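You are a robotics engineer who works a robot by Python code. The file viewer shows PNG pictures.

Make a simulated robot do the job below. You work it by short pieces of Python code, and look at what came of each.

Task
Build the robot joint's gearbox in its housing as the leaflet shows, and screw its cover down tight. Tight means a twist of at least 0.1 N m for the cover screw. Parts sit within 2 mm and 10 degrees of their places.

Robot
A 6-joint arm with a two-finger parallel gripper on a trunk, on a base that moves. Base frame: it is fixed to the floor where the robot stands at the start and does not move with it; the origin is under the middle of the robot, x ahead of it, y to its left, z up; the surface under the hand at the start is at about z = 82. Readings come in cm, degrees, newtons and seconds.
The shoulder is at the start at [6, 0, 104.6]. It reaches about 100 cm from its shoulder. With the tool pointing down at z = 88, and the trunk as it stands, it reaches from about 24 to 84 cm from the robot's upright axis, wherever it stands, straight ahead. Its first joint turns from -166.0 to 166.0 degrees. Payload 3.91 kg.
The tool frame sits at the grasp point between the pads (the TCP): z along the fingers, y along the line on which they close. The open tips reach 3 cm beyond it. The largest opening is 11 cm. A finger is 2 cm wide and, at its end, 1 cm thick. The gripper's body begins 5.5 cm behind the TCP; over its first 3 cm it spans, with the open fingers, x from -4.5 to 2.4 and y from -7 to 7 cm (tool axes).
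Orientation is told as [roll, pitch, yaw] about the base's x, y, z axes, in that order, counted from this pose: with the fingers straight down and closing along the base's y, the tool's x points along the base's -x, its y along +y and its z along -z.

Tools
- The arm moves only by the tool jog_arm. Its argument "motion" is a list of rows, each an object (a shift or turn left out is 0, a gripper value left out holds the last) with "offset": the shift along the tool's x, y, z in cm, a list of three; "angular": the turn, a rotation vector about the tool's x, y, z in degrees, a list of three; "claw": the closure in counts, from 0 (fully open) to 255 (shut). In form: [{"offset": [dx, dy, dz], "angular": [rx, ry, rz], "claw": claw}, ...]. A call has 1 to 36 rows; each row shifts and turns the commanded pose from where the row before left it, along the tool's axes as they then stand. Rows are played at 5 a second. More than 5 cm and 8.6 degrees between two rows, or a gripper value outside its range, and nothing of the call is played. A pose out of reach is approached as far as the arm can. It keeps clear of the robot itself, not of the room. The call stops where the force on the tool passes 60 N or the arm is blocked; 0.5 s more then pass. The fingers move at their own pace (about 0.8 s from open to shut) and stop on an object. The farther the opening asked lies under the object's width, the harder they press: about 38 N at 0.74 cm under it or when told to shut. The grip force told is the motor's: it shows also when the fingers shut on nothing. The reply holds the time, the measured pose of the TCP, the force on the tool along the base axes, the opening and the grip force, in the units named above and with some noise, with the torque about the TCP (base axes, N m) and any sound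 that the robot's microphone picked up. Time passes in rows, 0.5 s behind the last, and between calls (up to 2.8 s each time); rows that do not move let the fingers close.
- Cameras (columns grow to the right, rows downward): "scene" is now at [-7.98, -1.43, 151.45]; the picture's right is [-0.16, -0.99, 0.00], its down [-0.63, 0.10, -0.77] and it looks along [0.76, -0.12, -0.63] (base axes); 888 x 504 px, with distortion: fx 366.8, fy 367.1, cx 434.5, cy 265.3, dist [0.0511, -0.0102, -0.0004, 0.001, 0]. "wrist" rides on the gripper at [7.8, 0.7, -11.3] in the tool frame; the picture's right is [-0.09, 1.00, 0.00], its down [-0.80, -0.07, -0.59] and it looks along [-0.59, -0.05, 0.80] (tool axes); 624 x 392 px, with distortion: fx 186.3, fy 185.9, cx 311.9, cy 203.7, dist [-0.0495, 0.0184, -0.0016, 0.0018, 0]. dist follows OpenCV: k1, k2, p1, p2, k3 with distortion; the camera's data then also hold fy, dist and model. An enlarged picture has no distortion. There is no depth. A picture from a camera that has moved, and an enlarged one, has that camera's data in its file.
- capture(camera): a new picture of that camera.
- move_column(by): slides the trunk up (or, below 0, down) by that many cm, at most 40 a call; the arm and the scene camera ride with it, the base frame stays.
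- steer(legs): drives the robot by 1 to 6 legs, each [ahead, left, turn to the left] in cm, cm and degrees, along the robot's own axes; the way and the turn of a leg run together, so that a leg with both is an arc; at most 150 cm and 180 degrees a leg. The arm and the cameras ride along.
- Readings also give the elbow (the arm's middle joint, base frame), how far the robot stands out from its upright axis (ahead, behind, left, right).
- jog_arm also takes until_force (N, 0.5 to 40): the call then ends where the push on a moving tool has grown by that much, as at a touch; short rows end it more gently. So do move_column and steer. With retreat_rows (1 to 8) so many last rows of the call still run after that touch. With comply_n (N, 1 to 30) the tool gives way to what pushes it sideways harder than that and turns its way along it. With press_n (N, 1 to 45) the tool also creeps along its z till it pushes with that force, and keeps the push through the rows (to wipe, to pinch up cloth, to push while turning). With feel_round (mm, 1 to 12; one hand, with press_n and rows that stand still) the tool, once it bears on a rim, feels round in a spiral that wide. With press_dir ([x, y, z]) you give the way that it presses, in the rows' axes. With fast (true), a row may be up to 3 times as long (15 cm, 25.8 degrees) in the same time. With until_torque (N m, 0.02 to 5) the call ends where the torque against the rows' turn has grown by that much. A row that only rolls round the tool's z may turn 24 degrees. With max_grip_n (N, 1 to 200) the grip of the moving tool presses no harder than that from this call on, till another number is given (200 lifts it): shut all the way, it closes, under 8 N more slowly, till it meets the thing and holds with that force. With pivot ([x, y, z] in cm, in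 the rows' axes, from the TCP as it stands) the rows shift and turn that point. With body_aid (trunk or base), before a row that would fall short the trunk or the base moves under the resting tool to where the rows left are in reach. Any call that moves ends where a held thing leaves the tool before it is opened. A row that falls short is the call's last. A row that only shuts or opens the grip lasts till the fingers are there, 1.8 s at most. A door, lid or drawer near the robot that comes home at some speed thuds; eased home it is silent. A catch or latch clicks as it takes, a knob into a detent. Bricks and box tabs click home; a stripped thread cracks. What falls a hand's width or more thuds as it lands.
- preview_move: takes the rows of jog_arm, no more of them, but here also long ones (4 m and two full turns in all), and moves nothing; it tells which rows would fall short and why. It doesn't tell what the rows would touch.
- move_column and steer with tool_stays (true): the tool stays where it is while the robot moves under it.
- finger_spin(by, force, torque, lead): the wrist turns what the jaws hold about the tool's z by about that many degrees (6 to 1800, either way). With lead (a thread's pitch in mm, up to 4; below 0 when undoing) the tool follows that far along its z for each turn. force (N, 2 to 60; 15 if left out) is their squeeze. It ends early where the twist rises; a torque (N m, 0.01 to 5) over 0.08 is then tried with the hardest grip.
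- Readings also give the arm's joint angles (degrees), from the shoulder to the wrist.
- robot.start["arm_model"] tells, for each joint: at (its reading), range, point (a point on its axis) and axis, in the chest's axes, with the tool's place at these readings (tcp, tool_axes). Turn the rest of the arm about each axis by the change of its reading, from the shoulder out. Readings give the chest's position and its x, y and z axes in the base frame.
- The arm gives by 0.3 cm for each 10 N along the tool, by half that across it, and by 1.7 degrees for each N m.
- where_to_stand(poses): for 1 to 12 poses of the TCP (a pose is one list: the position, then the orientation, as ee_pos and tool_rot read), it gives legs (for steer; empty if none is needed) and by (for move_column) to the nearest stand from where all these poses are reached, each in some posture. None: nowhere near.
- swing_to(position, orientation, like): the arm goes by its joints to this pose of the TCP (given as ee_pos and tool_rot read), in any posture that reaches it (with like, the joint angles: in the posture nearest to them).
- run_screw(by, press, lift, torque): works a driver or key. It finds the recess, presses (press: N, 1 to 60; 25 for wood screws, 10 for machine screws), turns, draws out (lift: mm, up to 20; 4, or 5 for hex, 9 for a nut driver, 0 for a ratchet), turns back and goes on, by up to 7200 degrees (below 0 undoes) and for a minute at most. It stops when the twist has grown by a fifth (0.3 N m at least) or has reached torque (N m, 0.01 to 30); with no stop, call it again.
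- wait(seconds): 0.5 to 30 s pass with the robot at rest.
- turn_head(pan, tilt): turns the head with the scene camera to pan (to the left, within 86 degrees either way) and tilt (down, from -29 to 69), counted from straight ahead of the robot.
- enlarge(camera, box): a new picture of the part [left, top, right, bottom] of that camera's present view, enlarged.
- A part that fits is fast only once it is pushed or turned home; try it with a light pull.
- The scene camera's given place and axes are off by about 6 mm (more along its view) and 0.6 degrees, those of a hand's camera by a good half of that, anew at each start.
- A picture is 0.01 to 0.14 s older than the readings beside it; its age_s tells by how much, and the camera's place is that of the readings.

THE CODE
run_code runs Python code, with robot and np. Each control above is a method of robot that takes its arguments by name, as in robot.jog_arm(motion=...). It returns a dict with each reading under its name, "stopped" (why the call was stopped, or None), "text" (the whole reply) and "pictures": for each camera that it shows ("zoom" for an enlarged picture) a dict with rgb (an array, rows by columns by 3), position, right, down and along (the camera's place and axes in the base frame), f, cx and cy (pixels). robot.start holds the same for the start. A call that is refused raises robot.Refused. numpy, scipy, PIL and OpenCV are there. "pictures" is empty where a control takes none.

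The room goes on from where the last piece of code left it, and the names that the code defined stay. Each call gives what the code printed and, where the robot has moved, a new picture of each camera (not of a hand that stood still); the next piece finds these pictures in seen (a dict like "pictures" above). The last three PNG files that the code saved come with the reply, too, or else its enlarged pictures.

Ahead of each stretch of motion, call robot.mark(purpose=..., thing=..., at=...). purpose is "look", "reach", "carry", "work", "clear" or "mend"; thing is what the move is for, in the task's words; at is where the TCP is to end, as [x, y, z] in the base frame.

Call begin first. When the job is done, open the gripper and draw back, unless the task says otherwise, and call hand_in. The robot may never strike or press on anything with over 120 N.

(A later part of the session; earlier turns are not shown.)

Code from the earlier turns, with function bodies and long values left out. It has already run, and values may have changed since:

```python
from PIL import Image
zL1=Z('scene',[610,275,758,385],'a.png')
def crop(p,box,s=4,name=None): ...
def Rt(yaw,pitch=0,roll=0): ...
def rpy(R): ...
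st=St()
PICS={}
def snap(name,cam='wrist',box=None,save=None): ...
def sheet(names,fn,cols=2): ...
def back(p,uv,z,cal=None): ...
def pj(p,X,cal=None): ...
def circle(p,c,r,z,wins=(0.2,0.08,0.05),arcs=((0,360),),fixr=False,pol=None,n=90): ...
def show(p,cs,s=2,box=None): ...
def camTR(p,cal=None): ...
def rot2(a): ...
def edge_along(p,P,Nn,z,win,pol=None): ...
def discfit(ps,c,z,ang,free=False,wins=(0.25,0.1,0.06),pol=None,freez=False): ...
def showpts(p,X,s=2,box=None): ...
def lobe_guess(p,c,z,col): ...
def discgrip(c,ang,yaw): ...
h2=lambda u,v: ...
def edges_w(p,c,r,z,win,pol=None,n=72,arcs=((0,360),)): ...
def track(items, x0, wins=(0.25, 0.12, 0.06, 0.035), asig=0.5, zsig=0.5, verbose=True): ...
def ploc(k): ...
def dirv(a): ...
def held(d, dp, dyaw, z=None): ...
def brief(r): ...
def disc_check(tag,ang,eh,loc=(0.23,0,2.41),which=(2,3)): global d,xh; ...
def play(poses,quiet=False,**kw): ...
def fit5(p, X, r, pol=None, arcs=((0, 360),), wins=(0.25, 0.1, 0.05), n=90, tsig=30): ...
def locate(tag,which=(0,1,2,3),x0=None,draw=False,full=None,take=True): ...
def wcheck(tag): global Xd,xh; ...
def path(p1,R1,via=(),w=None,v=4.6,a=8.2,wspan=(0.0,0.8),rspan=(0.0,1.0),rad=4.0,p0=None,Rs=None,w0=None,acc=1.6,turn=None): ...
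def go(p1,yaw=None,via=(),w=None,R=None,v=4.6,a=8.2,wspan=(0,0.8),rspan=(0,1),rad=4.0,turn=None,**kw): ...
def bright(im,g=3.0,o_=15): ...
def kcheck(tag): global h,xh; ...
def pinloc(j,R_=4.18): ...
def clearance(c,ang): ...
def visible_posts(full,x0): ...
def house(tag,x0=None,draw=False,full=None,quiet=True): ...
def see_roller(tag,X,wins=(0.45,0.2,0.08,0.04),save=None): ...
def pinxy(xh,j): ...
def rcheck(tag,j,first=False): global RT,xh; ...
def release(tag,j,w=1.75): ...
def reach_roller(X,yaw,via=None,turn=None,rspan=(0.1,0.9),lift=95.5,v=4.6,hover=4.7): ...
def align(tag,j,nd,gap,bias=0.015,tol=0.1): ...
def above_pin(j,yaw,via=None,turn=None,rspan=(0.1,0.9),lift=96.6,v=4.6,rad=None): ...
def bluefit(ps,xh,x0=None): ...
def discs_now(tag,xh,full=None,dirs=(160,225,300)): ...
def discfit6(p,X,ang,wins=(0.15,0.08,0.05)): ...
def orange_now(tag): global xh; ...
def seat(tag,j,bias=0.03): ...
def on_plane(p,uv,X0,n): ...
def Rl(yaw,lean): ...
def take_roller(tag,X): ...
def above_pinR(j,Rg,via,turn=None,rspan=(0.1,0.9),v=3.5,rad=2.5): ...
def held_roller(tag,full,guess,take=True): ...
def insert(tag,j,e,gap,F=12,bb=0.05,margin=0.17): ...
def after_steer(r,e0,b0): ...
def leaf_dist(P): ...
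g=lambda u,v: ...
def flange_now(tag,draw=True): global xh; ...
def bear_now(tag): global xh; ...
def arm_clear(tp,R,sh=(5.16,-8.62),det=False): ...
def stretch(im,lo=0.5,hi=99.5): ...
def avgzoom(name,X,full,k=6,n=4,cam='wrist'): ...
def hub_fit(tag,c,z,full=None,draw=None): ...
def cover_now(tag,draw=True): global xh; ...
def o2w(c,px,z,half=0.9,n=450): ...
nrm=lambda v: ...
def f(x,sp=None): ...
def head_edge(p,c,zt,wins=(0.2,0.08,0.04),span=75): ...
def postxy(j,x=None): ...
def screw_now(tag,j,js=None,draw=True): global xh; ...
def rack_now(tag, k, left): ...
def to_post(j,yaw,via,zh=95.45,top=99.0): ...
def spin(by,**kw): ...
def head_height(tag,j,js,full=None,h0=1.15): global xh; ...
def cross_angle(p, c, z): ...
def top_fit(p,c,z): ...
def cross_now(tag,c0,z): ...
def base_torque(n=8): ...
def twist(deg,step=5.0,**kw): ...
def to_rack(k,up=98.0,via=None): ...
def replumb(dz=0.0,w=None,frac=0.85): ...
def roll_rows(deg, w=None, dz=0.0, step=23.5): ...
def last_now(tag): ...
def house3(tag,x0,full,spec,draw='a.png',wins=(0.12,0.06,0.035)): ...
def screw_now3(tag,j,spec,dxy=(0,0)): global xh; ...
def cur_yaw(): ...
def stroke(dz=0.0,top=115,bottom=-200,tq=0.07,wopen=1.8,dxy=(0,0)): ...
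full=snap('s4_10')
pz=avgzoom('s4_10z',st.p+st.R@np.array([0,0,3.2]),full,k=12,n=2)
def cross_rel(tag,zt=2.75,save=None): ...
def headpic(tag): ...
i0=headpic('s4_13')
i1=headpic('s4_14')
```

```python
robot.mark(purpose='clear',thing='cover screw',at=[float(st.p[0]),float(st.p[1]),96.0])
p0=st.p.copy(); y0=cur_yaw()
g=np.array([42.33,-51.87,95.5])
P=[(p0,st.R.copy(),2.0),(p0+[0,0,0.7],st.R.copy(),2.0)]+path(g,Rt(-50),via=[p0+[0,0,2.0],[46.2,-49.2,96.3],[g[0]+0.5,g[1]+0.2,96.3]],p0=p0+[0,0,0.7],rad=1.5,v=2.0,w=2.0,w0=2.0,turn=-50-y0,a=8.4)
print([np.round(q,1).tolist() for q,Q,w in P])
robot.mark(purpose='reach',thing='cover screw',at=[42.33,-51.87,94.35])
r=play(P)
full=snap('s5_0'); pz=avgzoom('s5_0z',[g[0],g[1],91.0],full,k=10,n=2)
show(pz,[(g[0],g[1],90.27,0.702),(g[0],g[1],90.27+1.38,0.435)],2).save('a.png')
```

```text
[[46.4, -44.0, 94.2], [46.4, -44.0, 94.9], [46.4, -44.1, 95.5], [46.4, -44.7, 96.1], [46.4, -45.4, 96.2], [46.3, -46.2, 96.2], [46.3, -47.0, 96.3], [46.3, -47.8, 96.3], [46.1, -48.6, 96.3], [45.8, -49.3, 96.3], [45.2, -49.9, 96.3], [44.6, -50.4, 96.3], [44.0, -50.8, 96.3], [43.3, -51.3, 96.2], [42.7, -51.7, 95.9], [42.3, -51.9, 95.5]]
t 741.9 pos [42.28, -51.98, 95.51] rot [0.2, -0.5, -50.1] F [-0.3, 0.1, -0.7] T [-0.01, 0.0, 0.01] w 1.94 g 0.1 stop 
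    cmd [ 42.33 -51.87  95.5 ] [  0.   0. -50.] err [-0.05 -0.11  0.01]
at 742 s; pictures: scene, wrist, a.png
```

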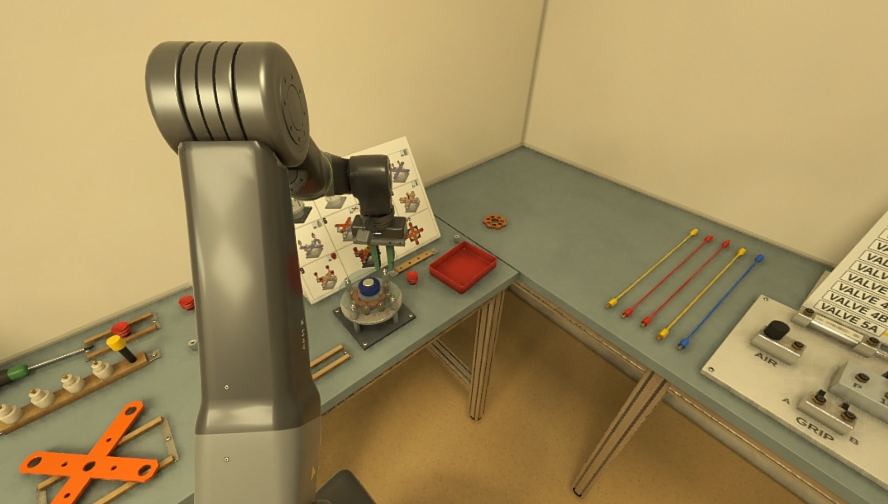

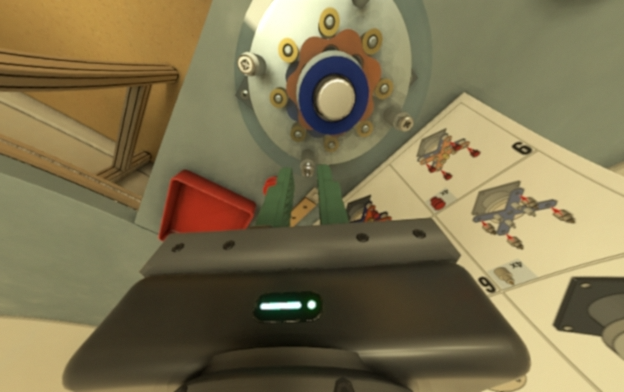

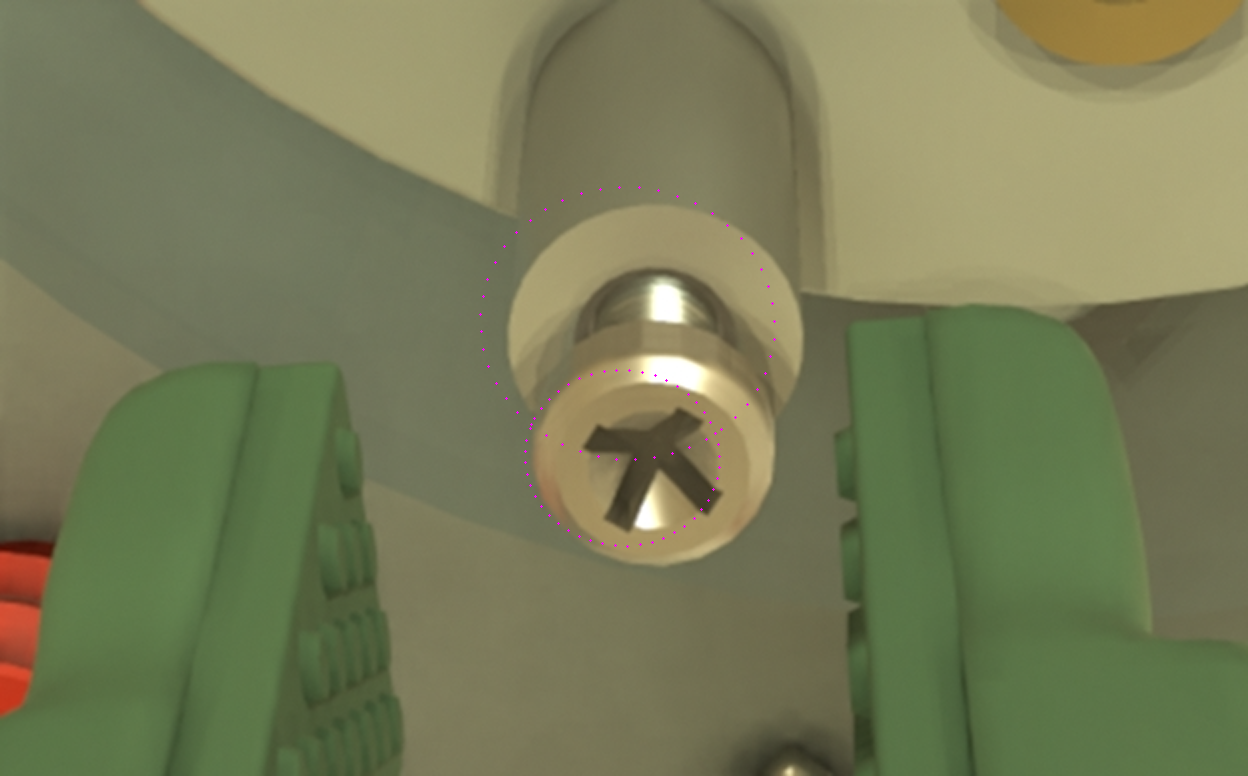

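```python
full=PICS['s5_0']; c3=back(PICS['s5_0z'],np.array([655,340])/2,90.27)[0,:2]
xh=house3('s5_0',np.r_[c3-6.24*dirv(287.5),90.27,17.5],full,[(3,100),(0,80),(2,80)],wins=(0.1,0.06,0.035))
e=postxy(3)-st.p[:2]; print(e,xh)
p0=st.p.copy()
r=go(np.r_[p0[:2]+0.7*e,xh[2]+4.05],via=[np.r_[p0[:2]+0.7*e,p0[2]-0.3]],rad=0.2,v=0.5,until_force=4)
full=snap('s5_1'); xh=house3('s5_1',xh,full,[(3,100),(0,80),(2,80)],wins=(0.2,0.1,0.06,0.035)); e=postxy(3)-st.p[:2]; print(e,st.p[2]-xh[2])
headpic('s5_1').save('b.png')
```

```text
fit [40.58, -45.896, 90.328, 17.669] inl [1.0, 1.0, 0.94]
[0.14 0.03] [ 40.58 -45.9   90.33  17.67]
t 742.9 pos [42.27, -51.84, 94.28] rot [0.3, -0.4, -50.1] F [-0.4, 0.0, -0.3] T [0.01, -0.01, 0.04] w 1.94 g 0.0 stop 
    cmd [ 42.43 -51.85  94.38] [  0.   0. -50.] err [-0.16  0.01 -0.1 ]
 fit [40.592, -46.019, 90.395, 17.621] inl [1.0, 1.0, 0.97]
[ 0.05 -0.12] 3.9832152018825155
at 743 s; pictures: scene, wrist, a.png, b.png
```

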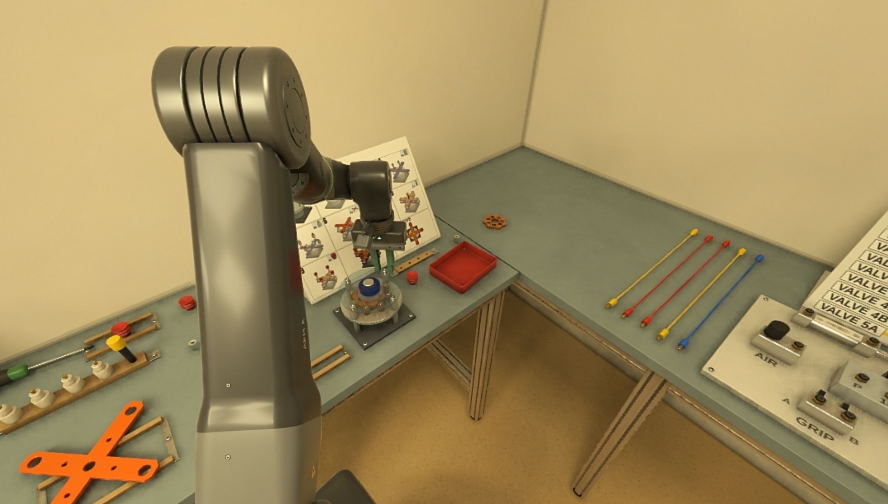

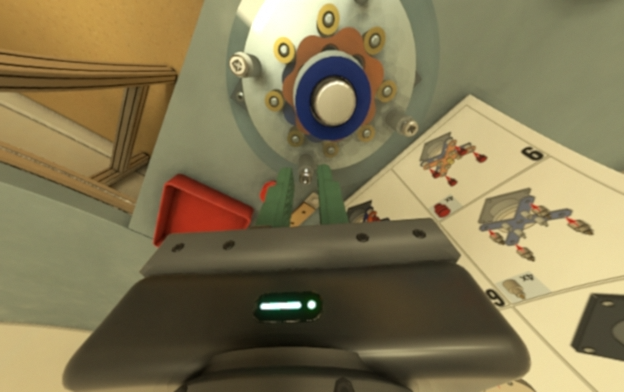

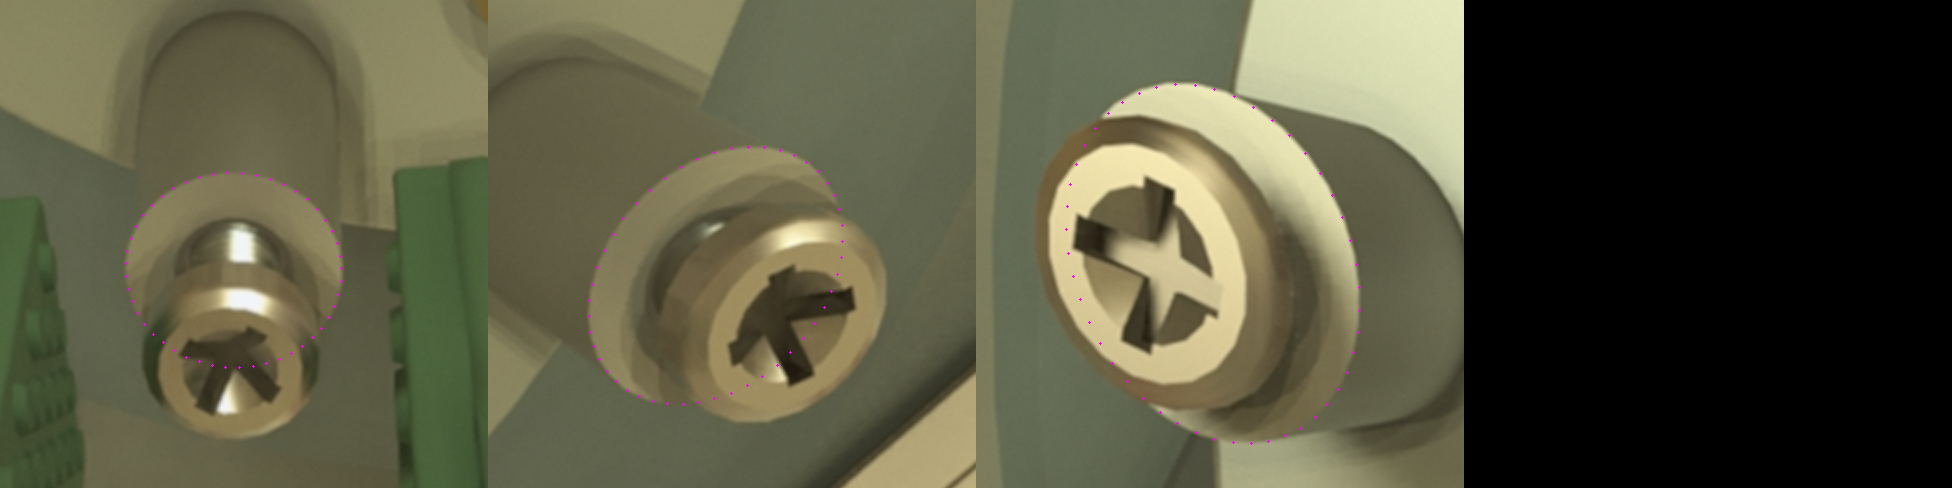

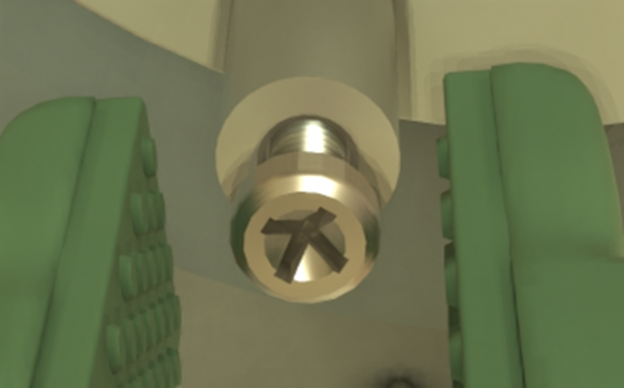

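```python
robot.mark(purpose='work',thing='cover screw',at=[float(st.p[0]),float(st.p[1]-0.07),float(st.p[2]-0.12)])
ims=[]
for i in range(3):
    r=stroke(dz=-0.03,dxy=(0.03,-0.07) if i==0 else (0,0),tq=0.16)
    ims.append(headpic('s5_2%d'%i))
    if r['stopped'] or np.linalg.norm(r['ft_force'])>9: break
sheet(ims,'a.png',3)
```

```text
t 745.9 pos [42.43, -51.9, 94.36] rot [-0.1, 0.2, 115.2] F [-0.3, -0.8, 0.2] T [-0.01, -0.03, 0.01] w 0.92 g 37.9 stop 
    cmd [ 42.46 -51.92  94.38] [  0.   0. 115.] err [-0.03  0.02 -0.02]
t 749.6 pos [42.56, -52.0, 94.21] rot [0.1, 0.1, 160.0] F [1.7, 2.9, -0.1] T [0.09, -0.04, -0.01] w 0.93 g 37.4 stop 
    cmd [ 42.46 -51.92  94.35] [  0.   0. 160.] err [ 0.1  -0.08 -0.14]
t 753.9 pos [42.5, -52.04, 94.14] rot [0.0, 0.0, 115.2] F [1.4, -1.3, -0.6] T [-0.06, -0.08, 0.01] w 0.93 g 38.3 stop 
    cmd [ 42.46 -51.92  94.35] [  0.   0. 115.] err [ 0.04 -0.12 -0.21]
t 757.3 pos [42.6, -51.92, 94.19] rot [0.0, 0.2, 160.0] F [2.4, 0.6, -1.1] T [-0.02, -0.03, 0.01] w 0.92 g 37.7 stop 
    cmd [ 42.46 -51.92  94.32] [  0.   0. 160.] err [ 0.14  0.   -0.13]
t 762.5 pos [42.5, -52.02, 94.23] rot [-0.1, 0.2, 115.2] F [-3.2, -1.3, 0.2] T [0.02, 0.1, -0.02] w 0.89 g 38.1 stop 
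    cmd [ 42.46 -51.92  94.32] [  0.   0. 115.] err [ 0.04 -0.1  -0.09]
t 766.5 pos [42.41, -51.94, 94.14] rot [-0.1, 0.1, 160.2] F [-1.9, 0.3, -2.4] T [-0.01, -0.02, -0.02] w 0.89 g 38.5 stop 
    cmd [ 42.46 -51.92  94.29] [  0.   0. 160.] err [-0.05 -0.02 -0.15]
at 767 s; pictures: scene, wrist, a.png
```

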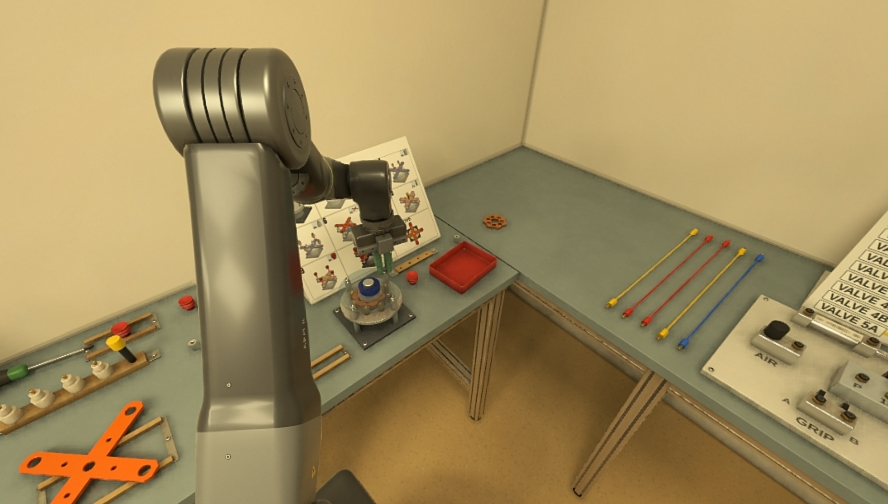

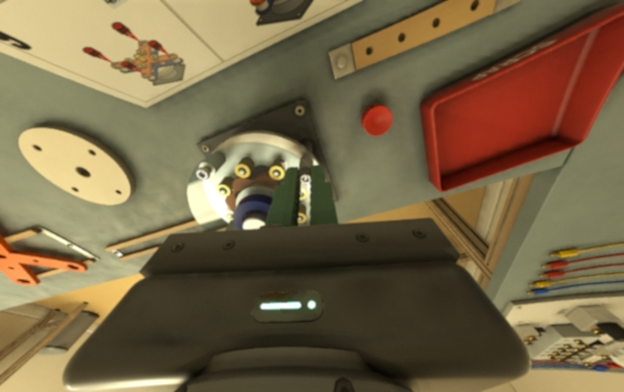

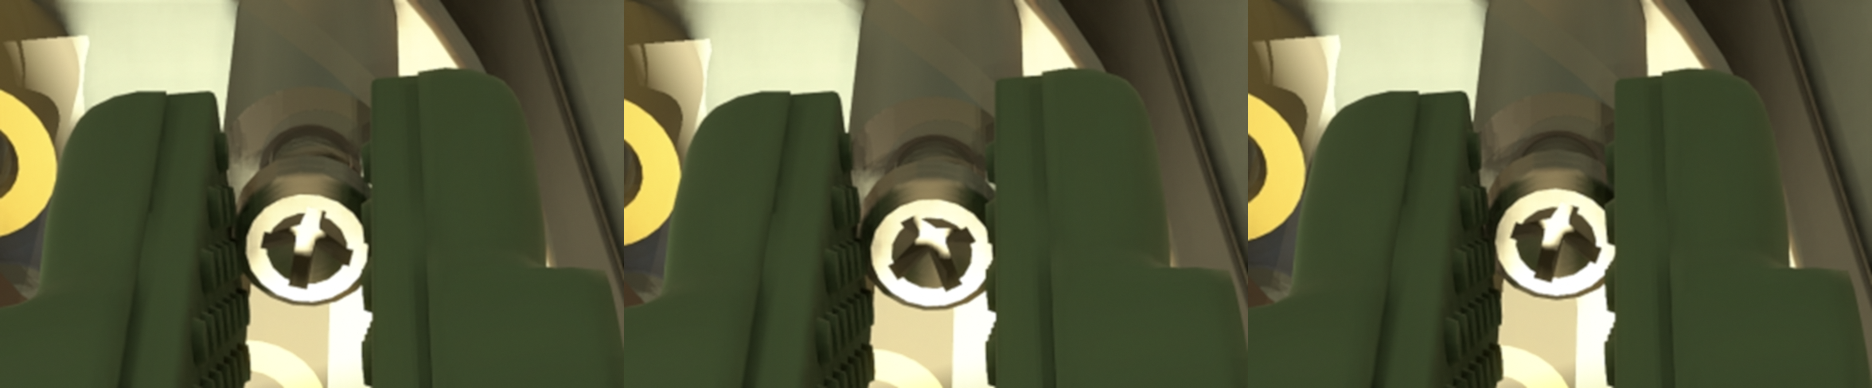

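```python
r=stroke(dz=0.0,tq=0.085,bottom=-170)
i0=headpic('s5_3')
if r['stopped'] and cur_yaw()>-150:
    r=play(roll_rows(50,None,step=10))
i1=headpic('s5_4'); sheet([i0,i1],'a.png',2)
```

```text
t 771.1 pos [42.47, -51.92, 94.43] rot [0.0, 0.3, 115.2] F [-3.1, 0.9, -0.1] T [0.02, 0.1, 0.02] w 0.9 g 37.7 stop 
    cmd [ 42.46 -51.92  94.29] [  0.   0. 115.] err [0.01 0.   0.14]
t 773.0 pos [42.52, -51.95, 94.57] rot [0.0, -0.2, -11.7] F [-0.3, 0.5, -0.6] T [-0.02, 0.0, 0.01] w 0.02 g 29.6 stop stopped in row 8: the held thing left the tool; the commanded pose is now the measured one
    cmd [ 42.52 -51.95  94.57] [  0.   -0.2 -11.7] err [0. 0. 0.]
t 774.6 pos [42.54, -52.08, 94.51] rot [0.1, -0.2, -62.2] F [-0.6, 0.4, 2.6] T [-0.01, 0.03, 0.02] w 0.02 g 29.1 stop 
    cmd [ 42.52 -51.95  94.57] [  0.15  -0.13 -61.7 ] err [ 0.02 -0.13 -0.06]
at 775 s; pictures: scene, wrist, a.png
```

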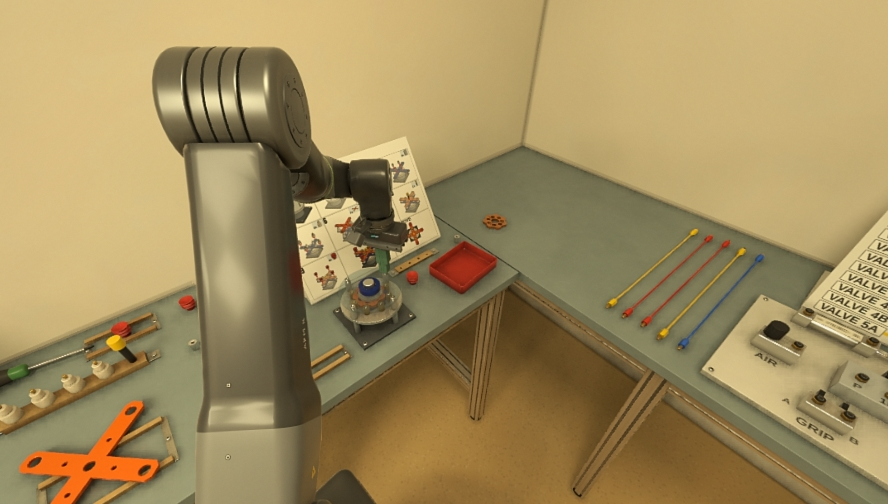

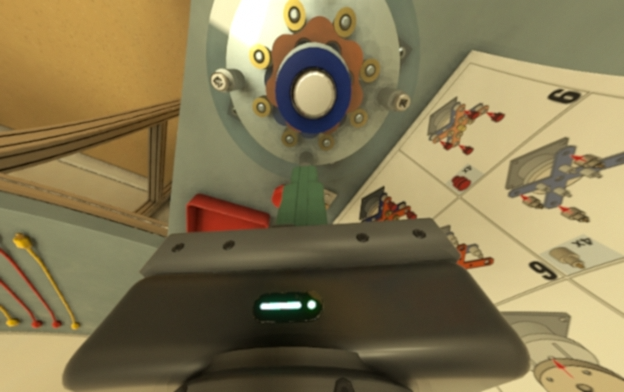

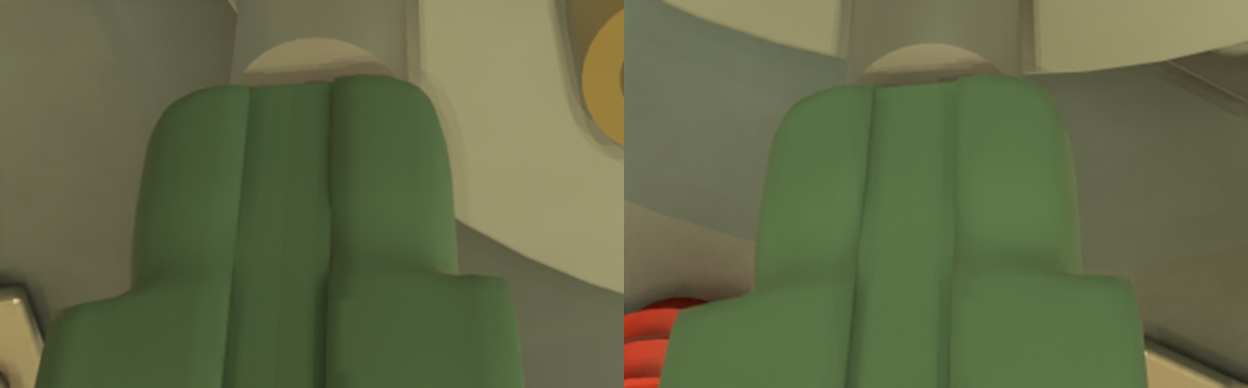

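```python
robot.mark(purpose='mend',thing='cover screw',at=[42.48,-51.95,94.15])
p0=st.p.copy()
r=play([(p0+[0,0,0.05],st.R.copy(),1.9)])
r=go([p0[0]-0.03,p0[1]+0.02,94.17],R=Rt(-61.7),v=0.15,until_force=3)
full=snap('s5_5'); xh=house3('s5_5',xh,full,[(3,100),(0,80),(2,80)],wins=(0.2,0.1,0.06,0.035)); e=postxy(3)-st.p[:2]; print(e,st.p[2]-xh[2])
headpic('s5_5').save('b.png')
```

```text
t 776.4 pos [42.39, -52.01, 94.37] rot [0.2, 0.0, -61.7] F [-1.0, -0.5, 0.1] T [-0.02, -0.01, 0.0] w 1.89 g 0.0 stop 
    cmd [ 42.52 -51.95  94.62] [  0.15  -0.13 -61.7 ] err [-0.13 -0.06 -0.25]
t 777.5 pos [42.51, -52.03, 94.13] rot [0.2, -0.1, -61.7] F [1.3, -2.1, 1.5] T [-0.05, 0.0, -0.01] w 1.89 g 0.2 stop 
    cmd [ 42.49 -51.93  94.17] [  0.    0.  -61.7] err [ 0.02 -0.1  -0.04]
 fit [40.603, -45.935, 90.351, 17.421] inl [0.97, 1.0, 0.94]
[-0.02  0.04] 3.818839458692281
at 778 s; pictures: scene, wrist, a.png, b.png
```

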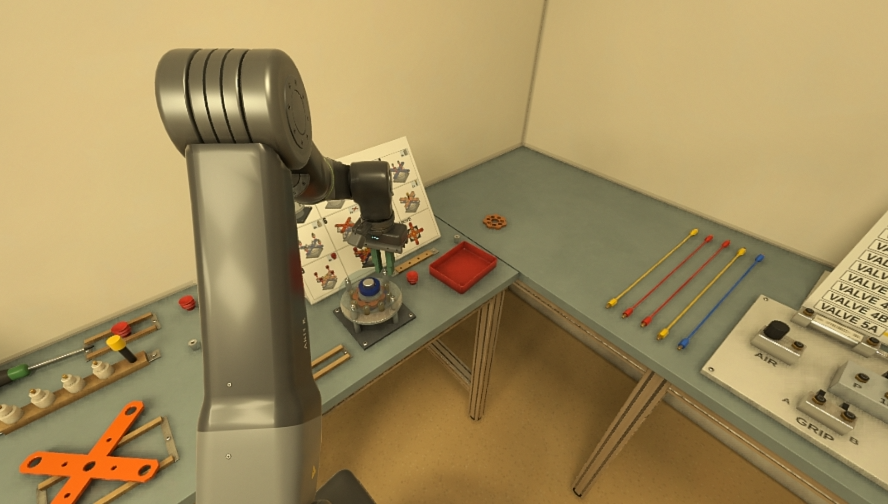

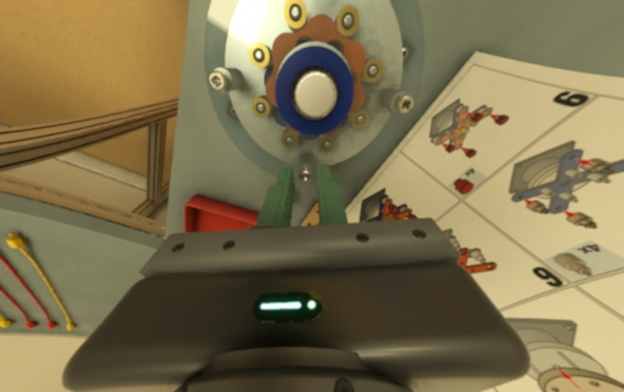

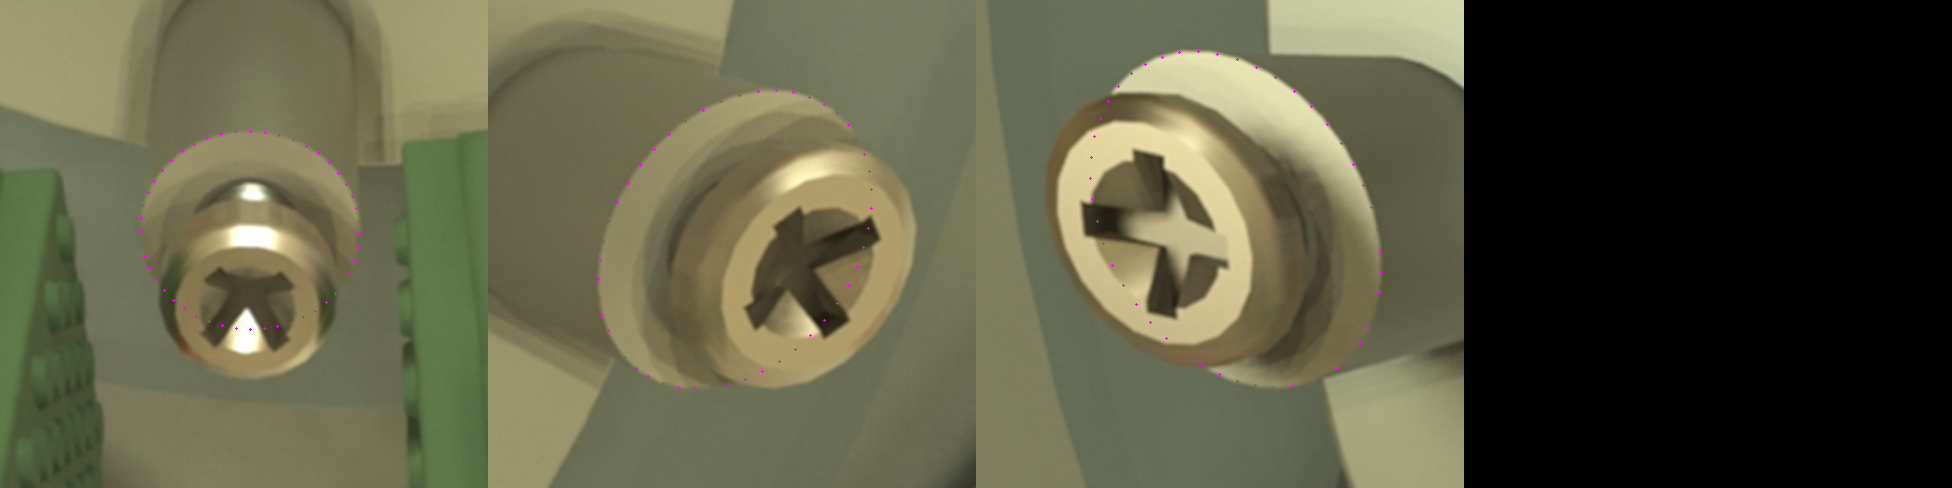

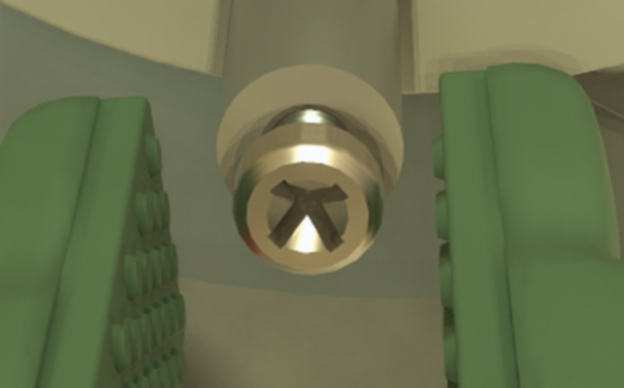

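```python
robot.mark(purpose='work',thing='cover screw',at=[42.49,-51.93,94.2])
r=play([(st.p+[0,0,0.03],st.R.copy(),0.0)],max_grip_n=200)
i0=headpic('s5_6')
r=play(roll_rows(140,None,step=14),until_torque=0.085)
i1=headpic('s5_7'); ims=[i0,i1]
if r['stopped'] and 'torque' in r['stopped'] and cur_yaw()>-160:
    r=play(roll_rows(45,None,step=9)); ims.append(headpic('s5_8'))
sheet(ims,'a.png',3)
```

```text
t 778.3 pos [42.52, -51.99, 94.15] rot [0.1, 0.0, -61.5] F [-0.8, 0.1, 2.8] T [-0.01, -0.03, -0.02] w 0.95 g 38.2 stop 
    cmd [ 42.49 -51.93  94.2 ] [  0.    0.  -61.7] err [ 0.03 -0.06 -0.05]
t 780.1 pos [42.31, -52.02, 94.18] rot [-0.4, 0.0, -133.8] F [-1.7, 1.1, 0.6] T [0.0, -0.03, -0.03] w 0.96 g 37.8 stop stopped in row 6: the torque grew by the amount asked; the commanded pose is now the measured one
    cmd [ 42.31 -52.02  94.18] [  -0.4    0.  -133.8] err [0. 0. 0.]
t 781.5 pos [42.33, -51.95, 94.09] rot [-0.4, -0.2, -178.4] F [0.5, 1.7, 2.8] T [0.01, 0.02, 0.02] w 0.95 g 38.2 stop 
    cmd [ 42.31 -52.02  94.18] [  -0.28   -0.28 -178.8 ] err [ 0.02  0.07 -0.09]
at 781 s; pictures: scene, wrist, a.png
```

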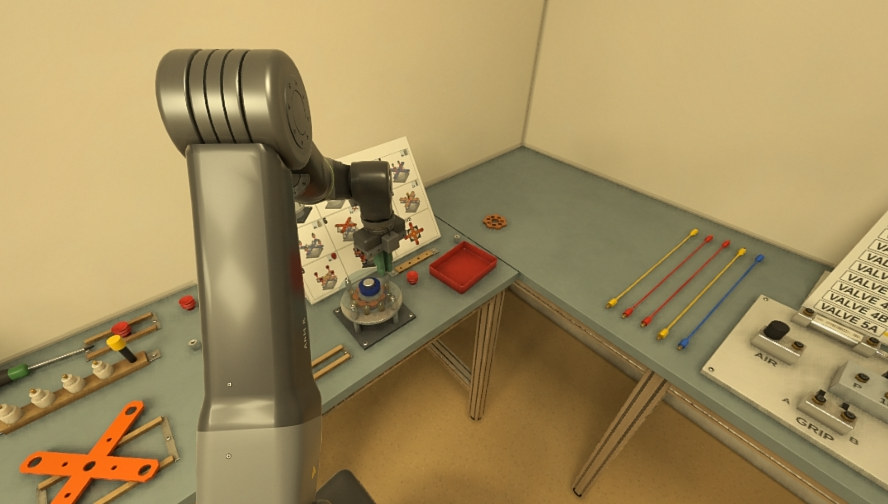

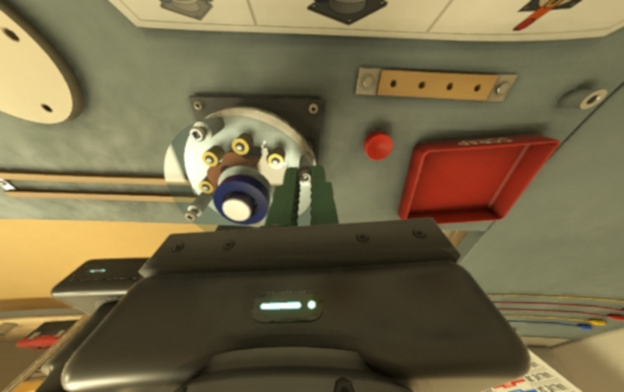

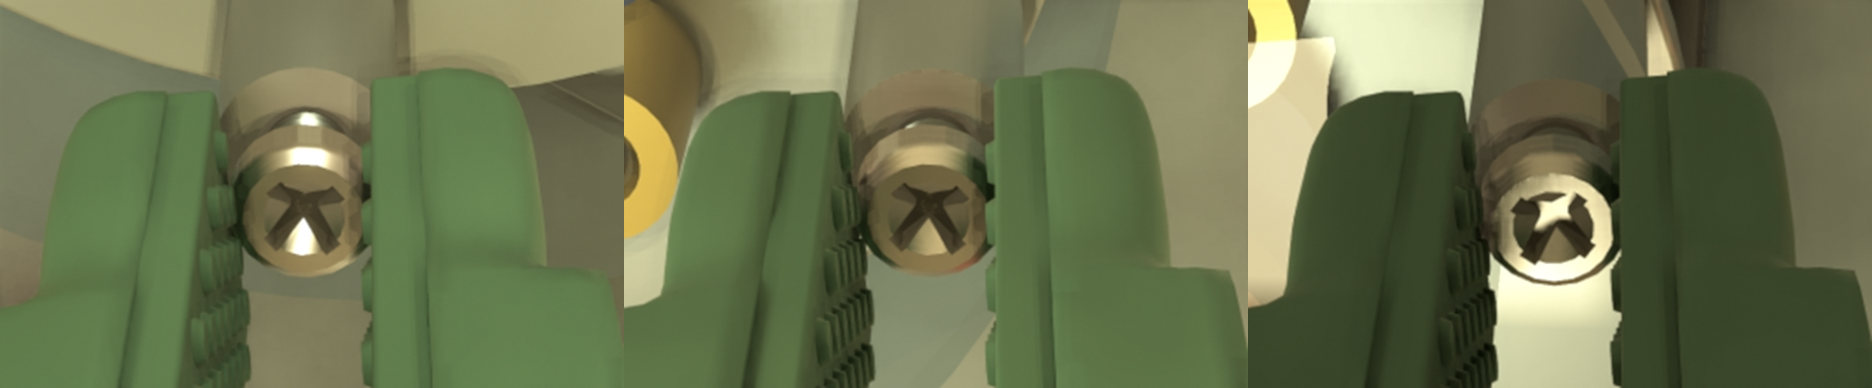

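```python
i0=headpic('s5_9')
r=play(roll_rows(25,None,step=8.4))
i1=headpic('s5_10'); sheet([i0,i1],'a.png',2); print(r['text'])
```

```text
t 782.4 pos [42.38, -51.96, 94.11] rot [-0.3, -0.4, 156.8] F [0.3, 3.3, 0.7] T [0.03, 0.04, 0.05] w 0.94 g 37.8 stop 
    cmd [ 42.31 -52.02  94.18] [ -0.14  -0.38 156.2 ] err [ 0.07  0.06 -0.07]
time_s: 782.4
ee_pos: [42.38, -51.96, 94.11]
tool_rot: [-0.3, -0.4, 156.8]
ft_force: [0.3, 3.3, 0.7]
torque: [0.03, 0.04, 0.05]
width: 0.94
gripper_force: 37.8
joint angles: [42.7, 47.3, 0.0, 73.5, 0.1, 59.6, 160.5]
elbow: [25.9, -27.95, 137.33]
joints allow a turn about the tool's z of: [10.0, -330.0]
trunk travel left (down, up): [-46.1, 7.9]
robot x, y, heading: [-0.84, -8.58, -0.2]
stands out: [53.4, 28.0, 28.0, 49.3]
chest position: [-0.58, -9.04, 104.57]
chest axes: [[1.0, 0.0, -0.0008], [0.0, 1.0, 0.0012], [0.0008, -0.0012, 1.0]]
head pan, tilt: [-45.0, 41.9]
at 782 s; pictures: scene, wrist, a.png
```

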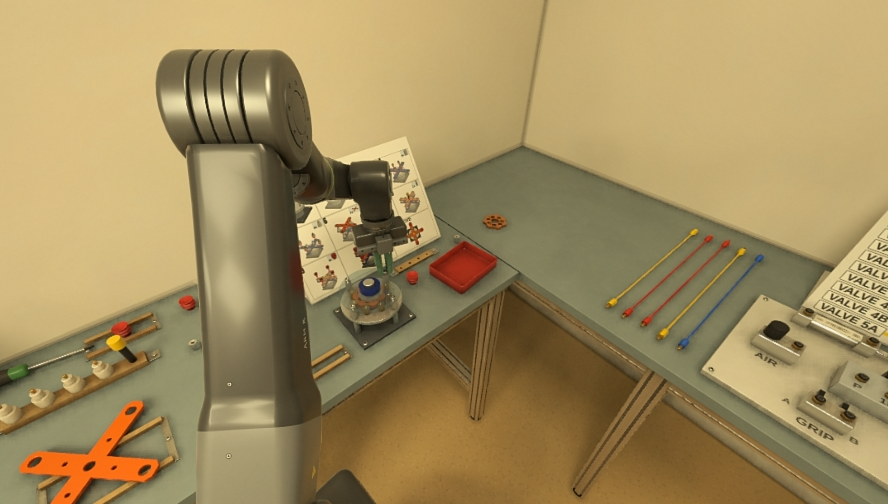

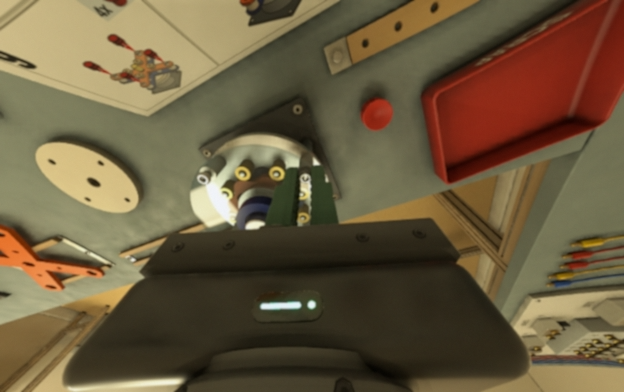

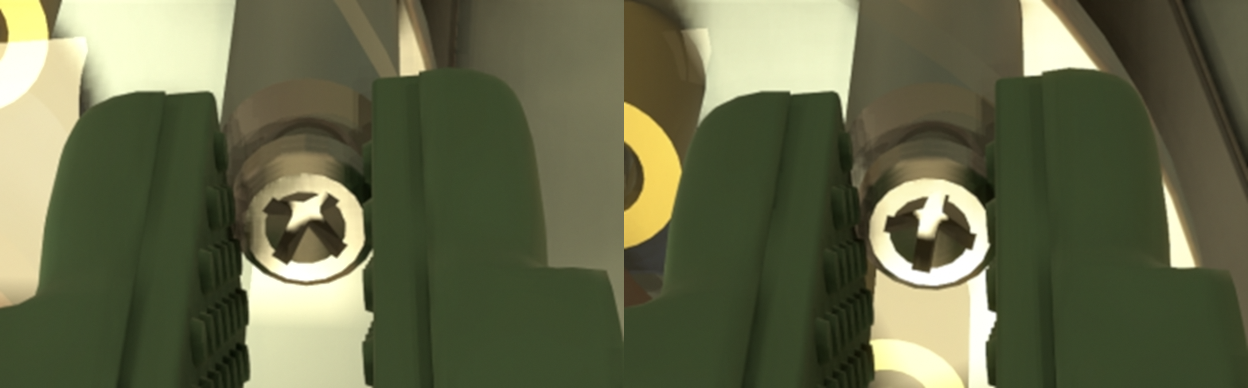

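```python
cands=[]
for n,p in PICS.items():
    if n.startswith('_'): continue
    try:
        uv=pj(p,np.array([[80,10,83.3],[79.5,2,83],[81,19,83.5]])); o_,R=camTR(p); dep=(np.array([80,10,83.3])-o_)@R[:,2]
    except Exception as e: continue
    H,W=p['rgb'].shape[:2]
    if dep>0 and (uv[:,0]>0).all() and (uv[:,0]<W).all() and (uv[:,1]>0).all() and (uv[:,1]<H).all():
        cands.append((n,p.get('cam'),round(p['f']/dep,1),np.round(uv[0]).tolist(),np.round(o_,1).tolist()))
for c in sorted(cands,key=lambda c:-c[2])[:25]: print(c)
```

```text
('sc_valves', 'scene', np.float64(18.0), [345.0, 186.0], [-10.0, -7.1, 149.8])
('be2', 'wrist', np.float64(8.2), [492.0, 269.0], [60.0, -13.0, 96.5])
('be1', 'wrist', np.float64(8.0), [488.0, 264.0], [60.0, -12.9, 97.2])
('k1f', 'wrist', np.float64(7.0), [309.0, 193.0], [65.6, 12.7, 105.5])
('be0', 'wrist', np.float64(6.6), [461.0, 238.0], [59.0, -13.3, 102.5])
('fl_now', 'wrist', np.float64(5.9), [78.0, 242.0], [48.4, 46.1, 105.0])
('sc_full', 'scene', np.float64(4.4), [92.0, 334.0], [-10.0, -7.1, 149.8])
('lf_full', 'wrist', np.float64(4.1), [113.0, 312.0], [42.1, -49.1, 103.6])
('s0_full', 'wrist', np.float64(3.8), [362.0, 233.0], [43.3, -0.8, 118.2])
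('fl_h2', 'wrist', np.float64(3.6), [475.0, 314.0], [33.1, -47.0, 105.6])
('fl_h3', 'wrist', np.float64(3.6), [476.0, 317.0], [33.1, -47.0, 104.9])
('fl_h4', 'wrist', np.float64(3.6), [476.0, 317.0], [33.1, -46.8, 104.9])
('be6', 'wrist', np.float64(3.6), [468.0, 322.0], [33.0, -47.1, 104.2])
('fl_h0', 'wrist', np.float64(3.5), [469.0, 307.0], [33.0, -47.0, 107.7])
('fl_h1', 'wrist', np.float64(3.5), [472.0, 311.0], [33.1, -46.9, 106.6])
('be5', 'wrist', np.float64(3.5), [463.0, 313.0], [33.1, -46.9, 106.6])
('cv4', 'wrist', np.float64(3.5), [464.0, 316.0], [33.0, -47.2, 105.9])
('cv5', 'wrist', np.float64(3.5), [466.0, 319.0], [33.0, -47.2, 105.1])
('cv6', 'wrist', np.float64(3.5), [466.0, 319.0], [32.9, -47.1, 105.1])
('be3', 'wrist', np.float64(3.4), [461.0, 309.0], [33.1, -47.2, 107.6])
('be4', 'wrist', np.float64(3.4), [460.0, 309.0], [33.1, -46.9, 107.6])
('cv3', 'wrist', np.float64(3.4), [458.0, 306.0], [33.1, -47.1, 108.7])
('s4_10', 'wrist', np.float64(3.3), [222.0, 328.0], [45.1, -51.6, 105.2])
('s4_11', 'wrist', np.float64(3.3), [222.0, 328.0], [45.1, -51.6, 105.2])
('s2_4', 'wrist', np.float64(3.1), [343.0, 334.0], [32.5, -44.5, 106.1])
at 782 s; pictures: none, as the robot has not moved
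```

```python
sheet([Image.fromarray(PICS['sc_valves']['rgb']),Image.fromarray(zL1['rgb'])],'a.png',2)
sheet([crop(PICS['k1f'],(150,60,470,260),3),crop(PICS['be0'],(330,120,624,290),3),crop(PICS['be1'],(330,120,624,310),3),crop(PICS['s0_full'],(280,150,470,260),5)],'b.png',2)
print({k:v for k,v in zL1.items() if k not in('rgb','_g','_R')})
```

```text
{'position': array([-10.44,   6.45, 151.66]), 'right': array([ 0.71, -0.71, -0.  ]), 'down': array([-0.44, -0.44, -0.79]), 'along': array([ 0.56,  0.56, -0.62]), 'f': 1709.6, 'cx': -687.0, 'cy': -44.3, 'age_s': 0.015, 'cam': 'scene'}
at 782 s; pictures: a.png, b.png
```

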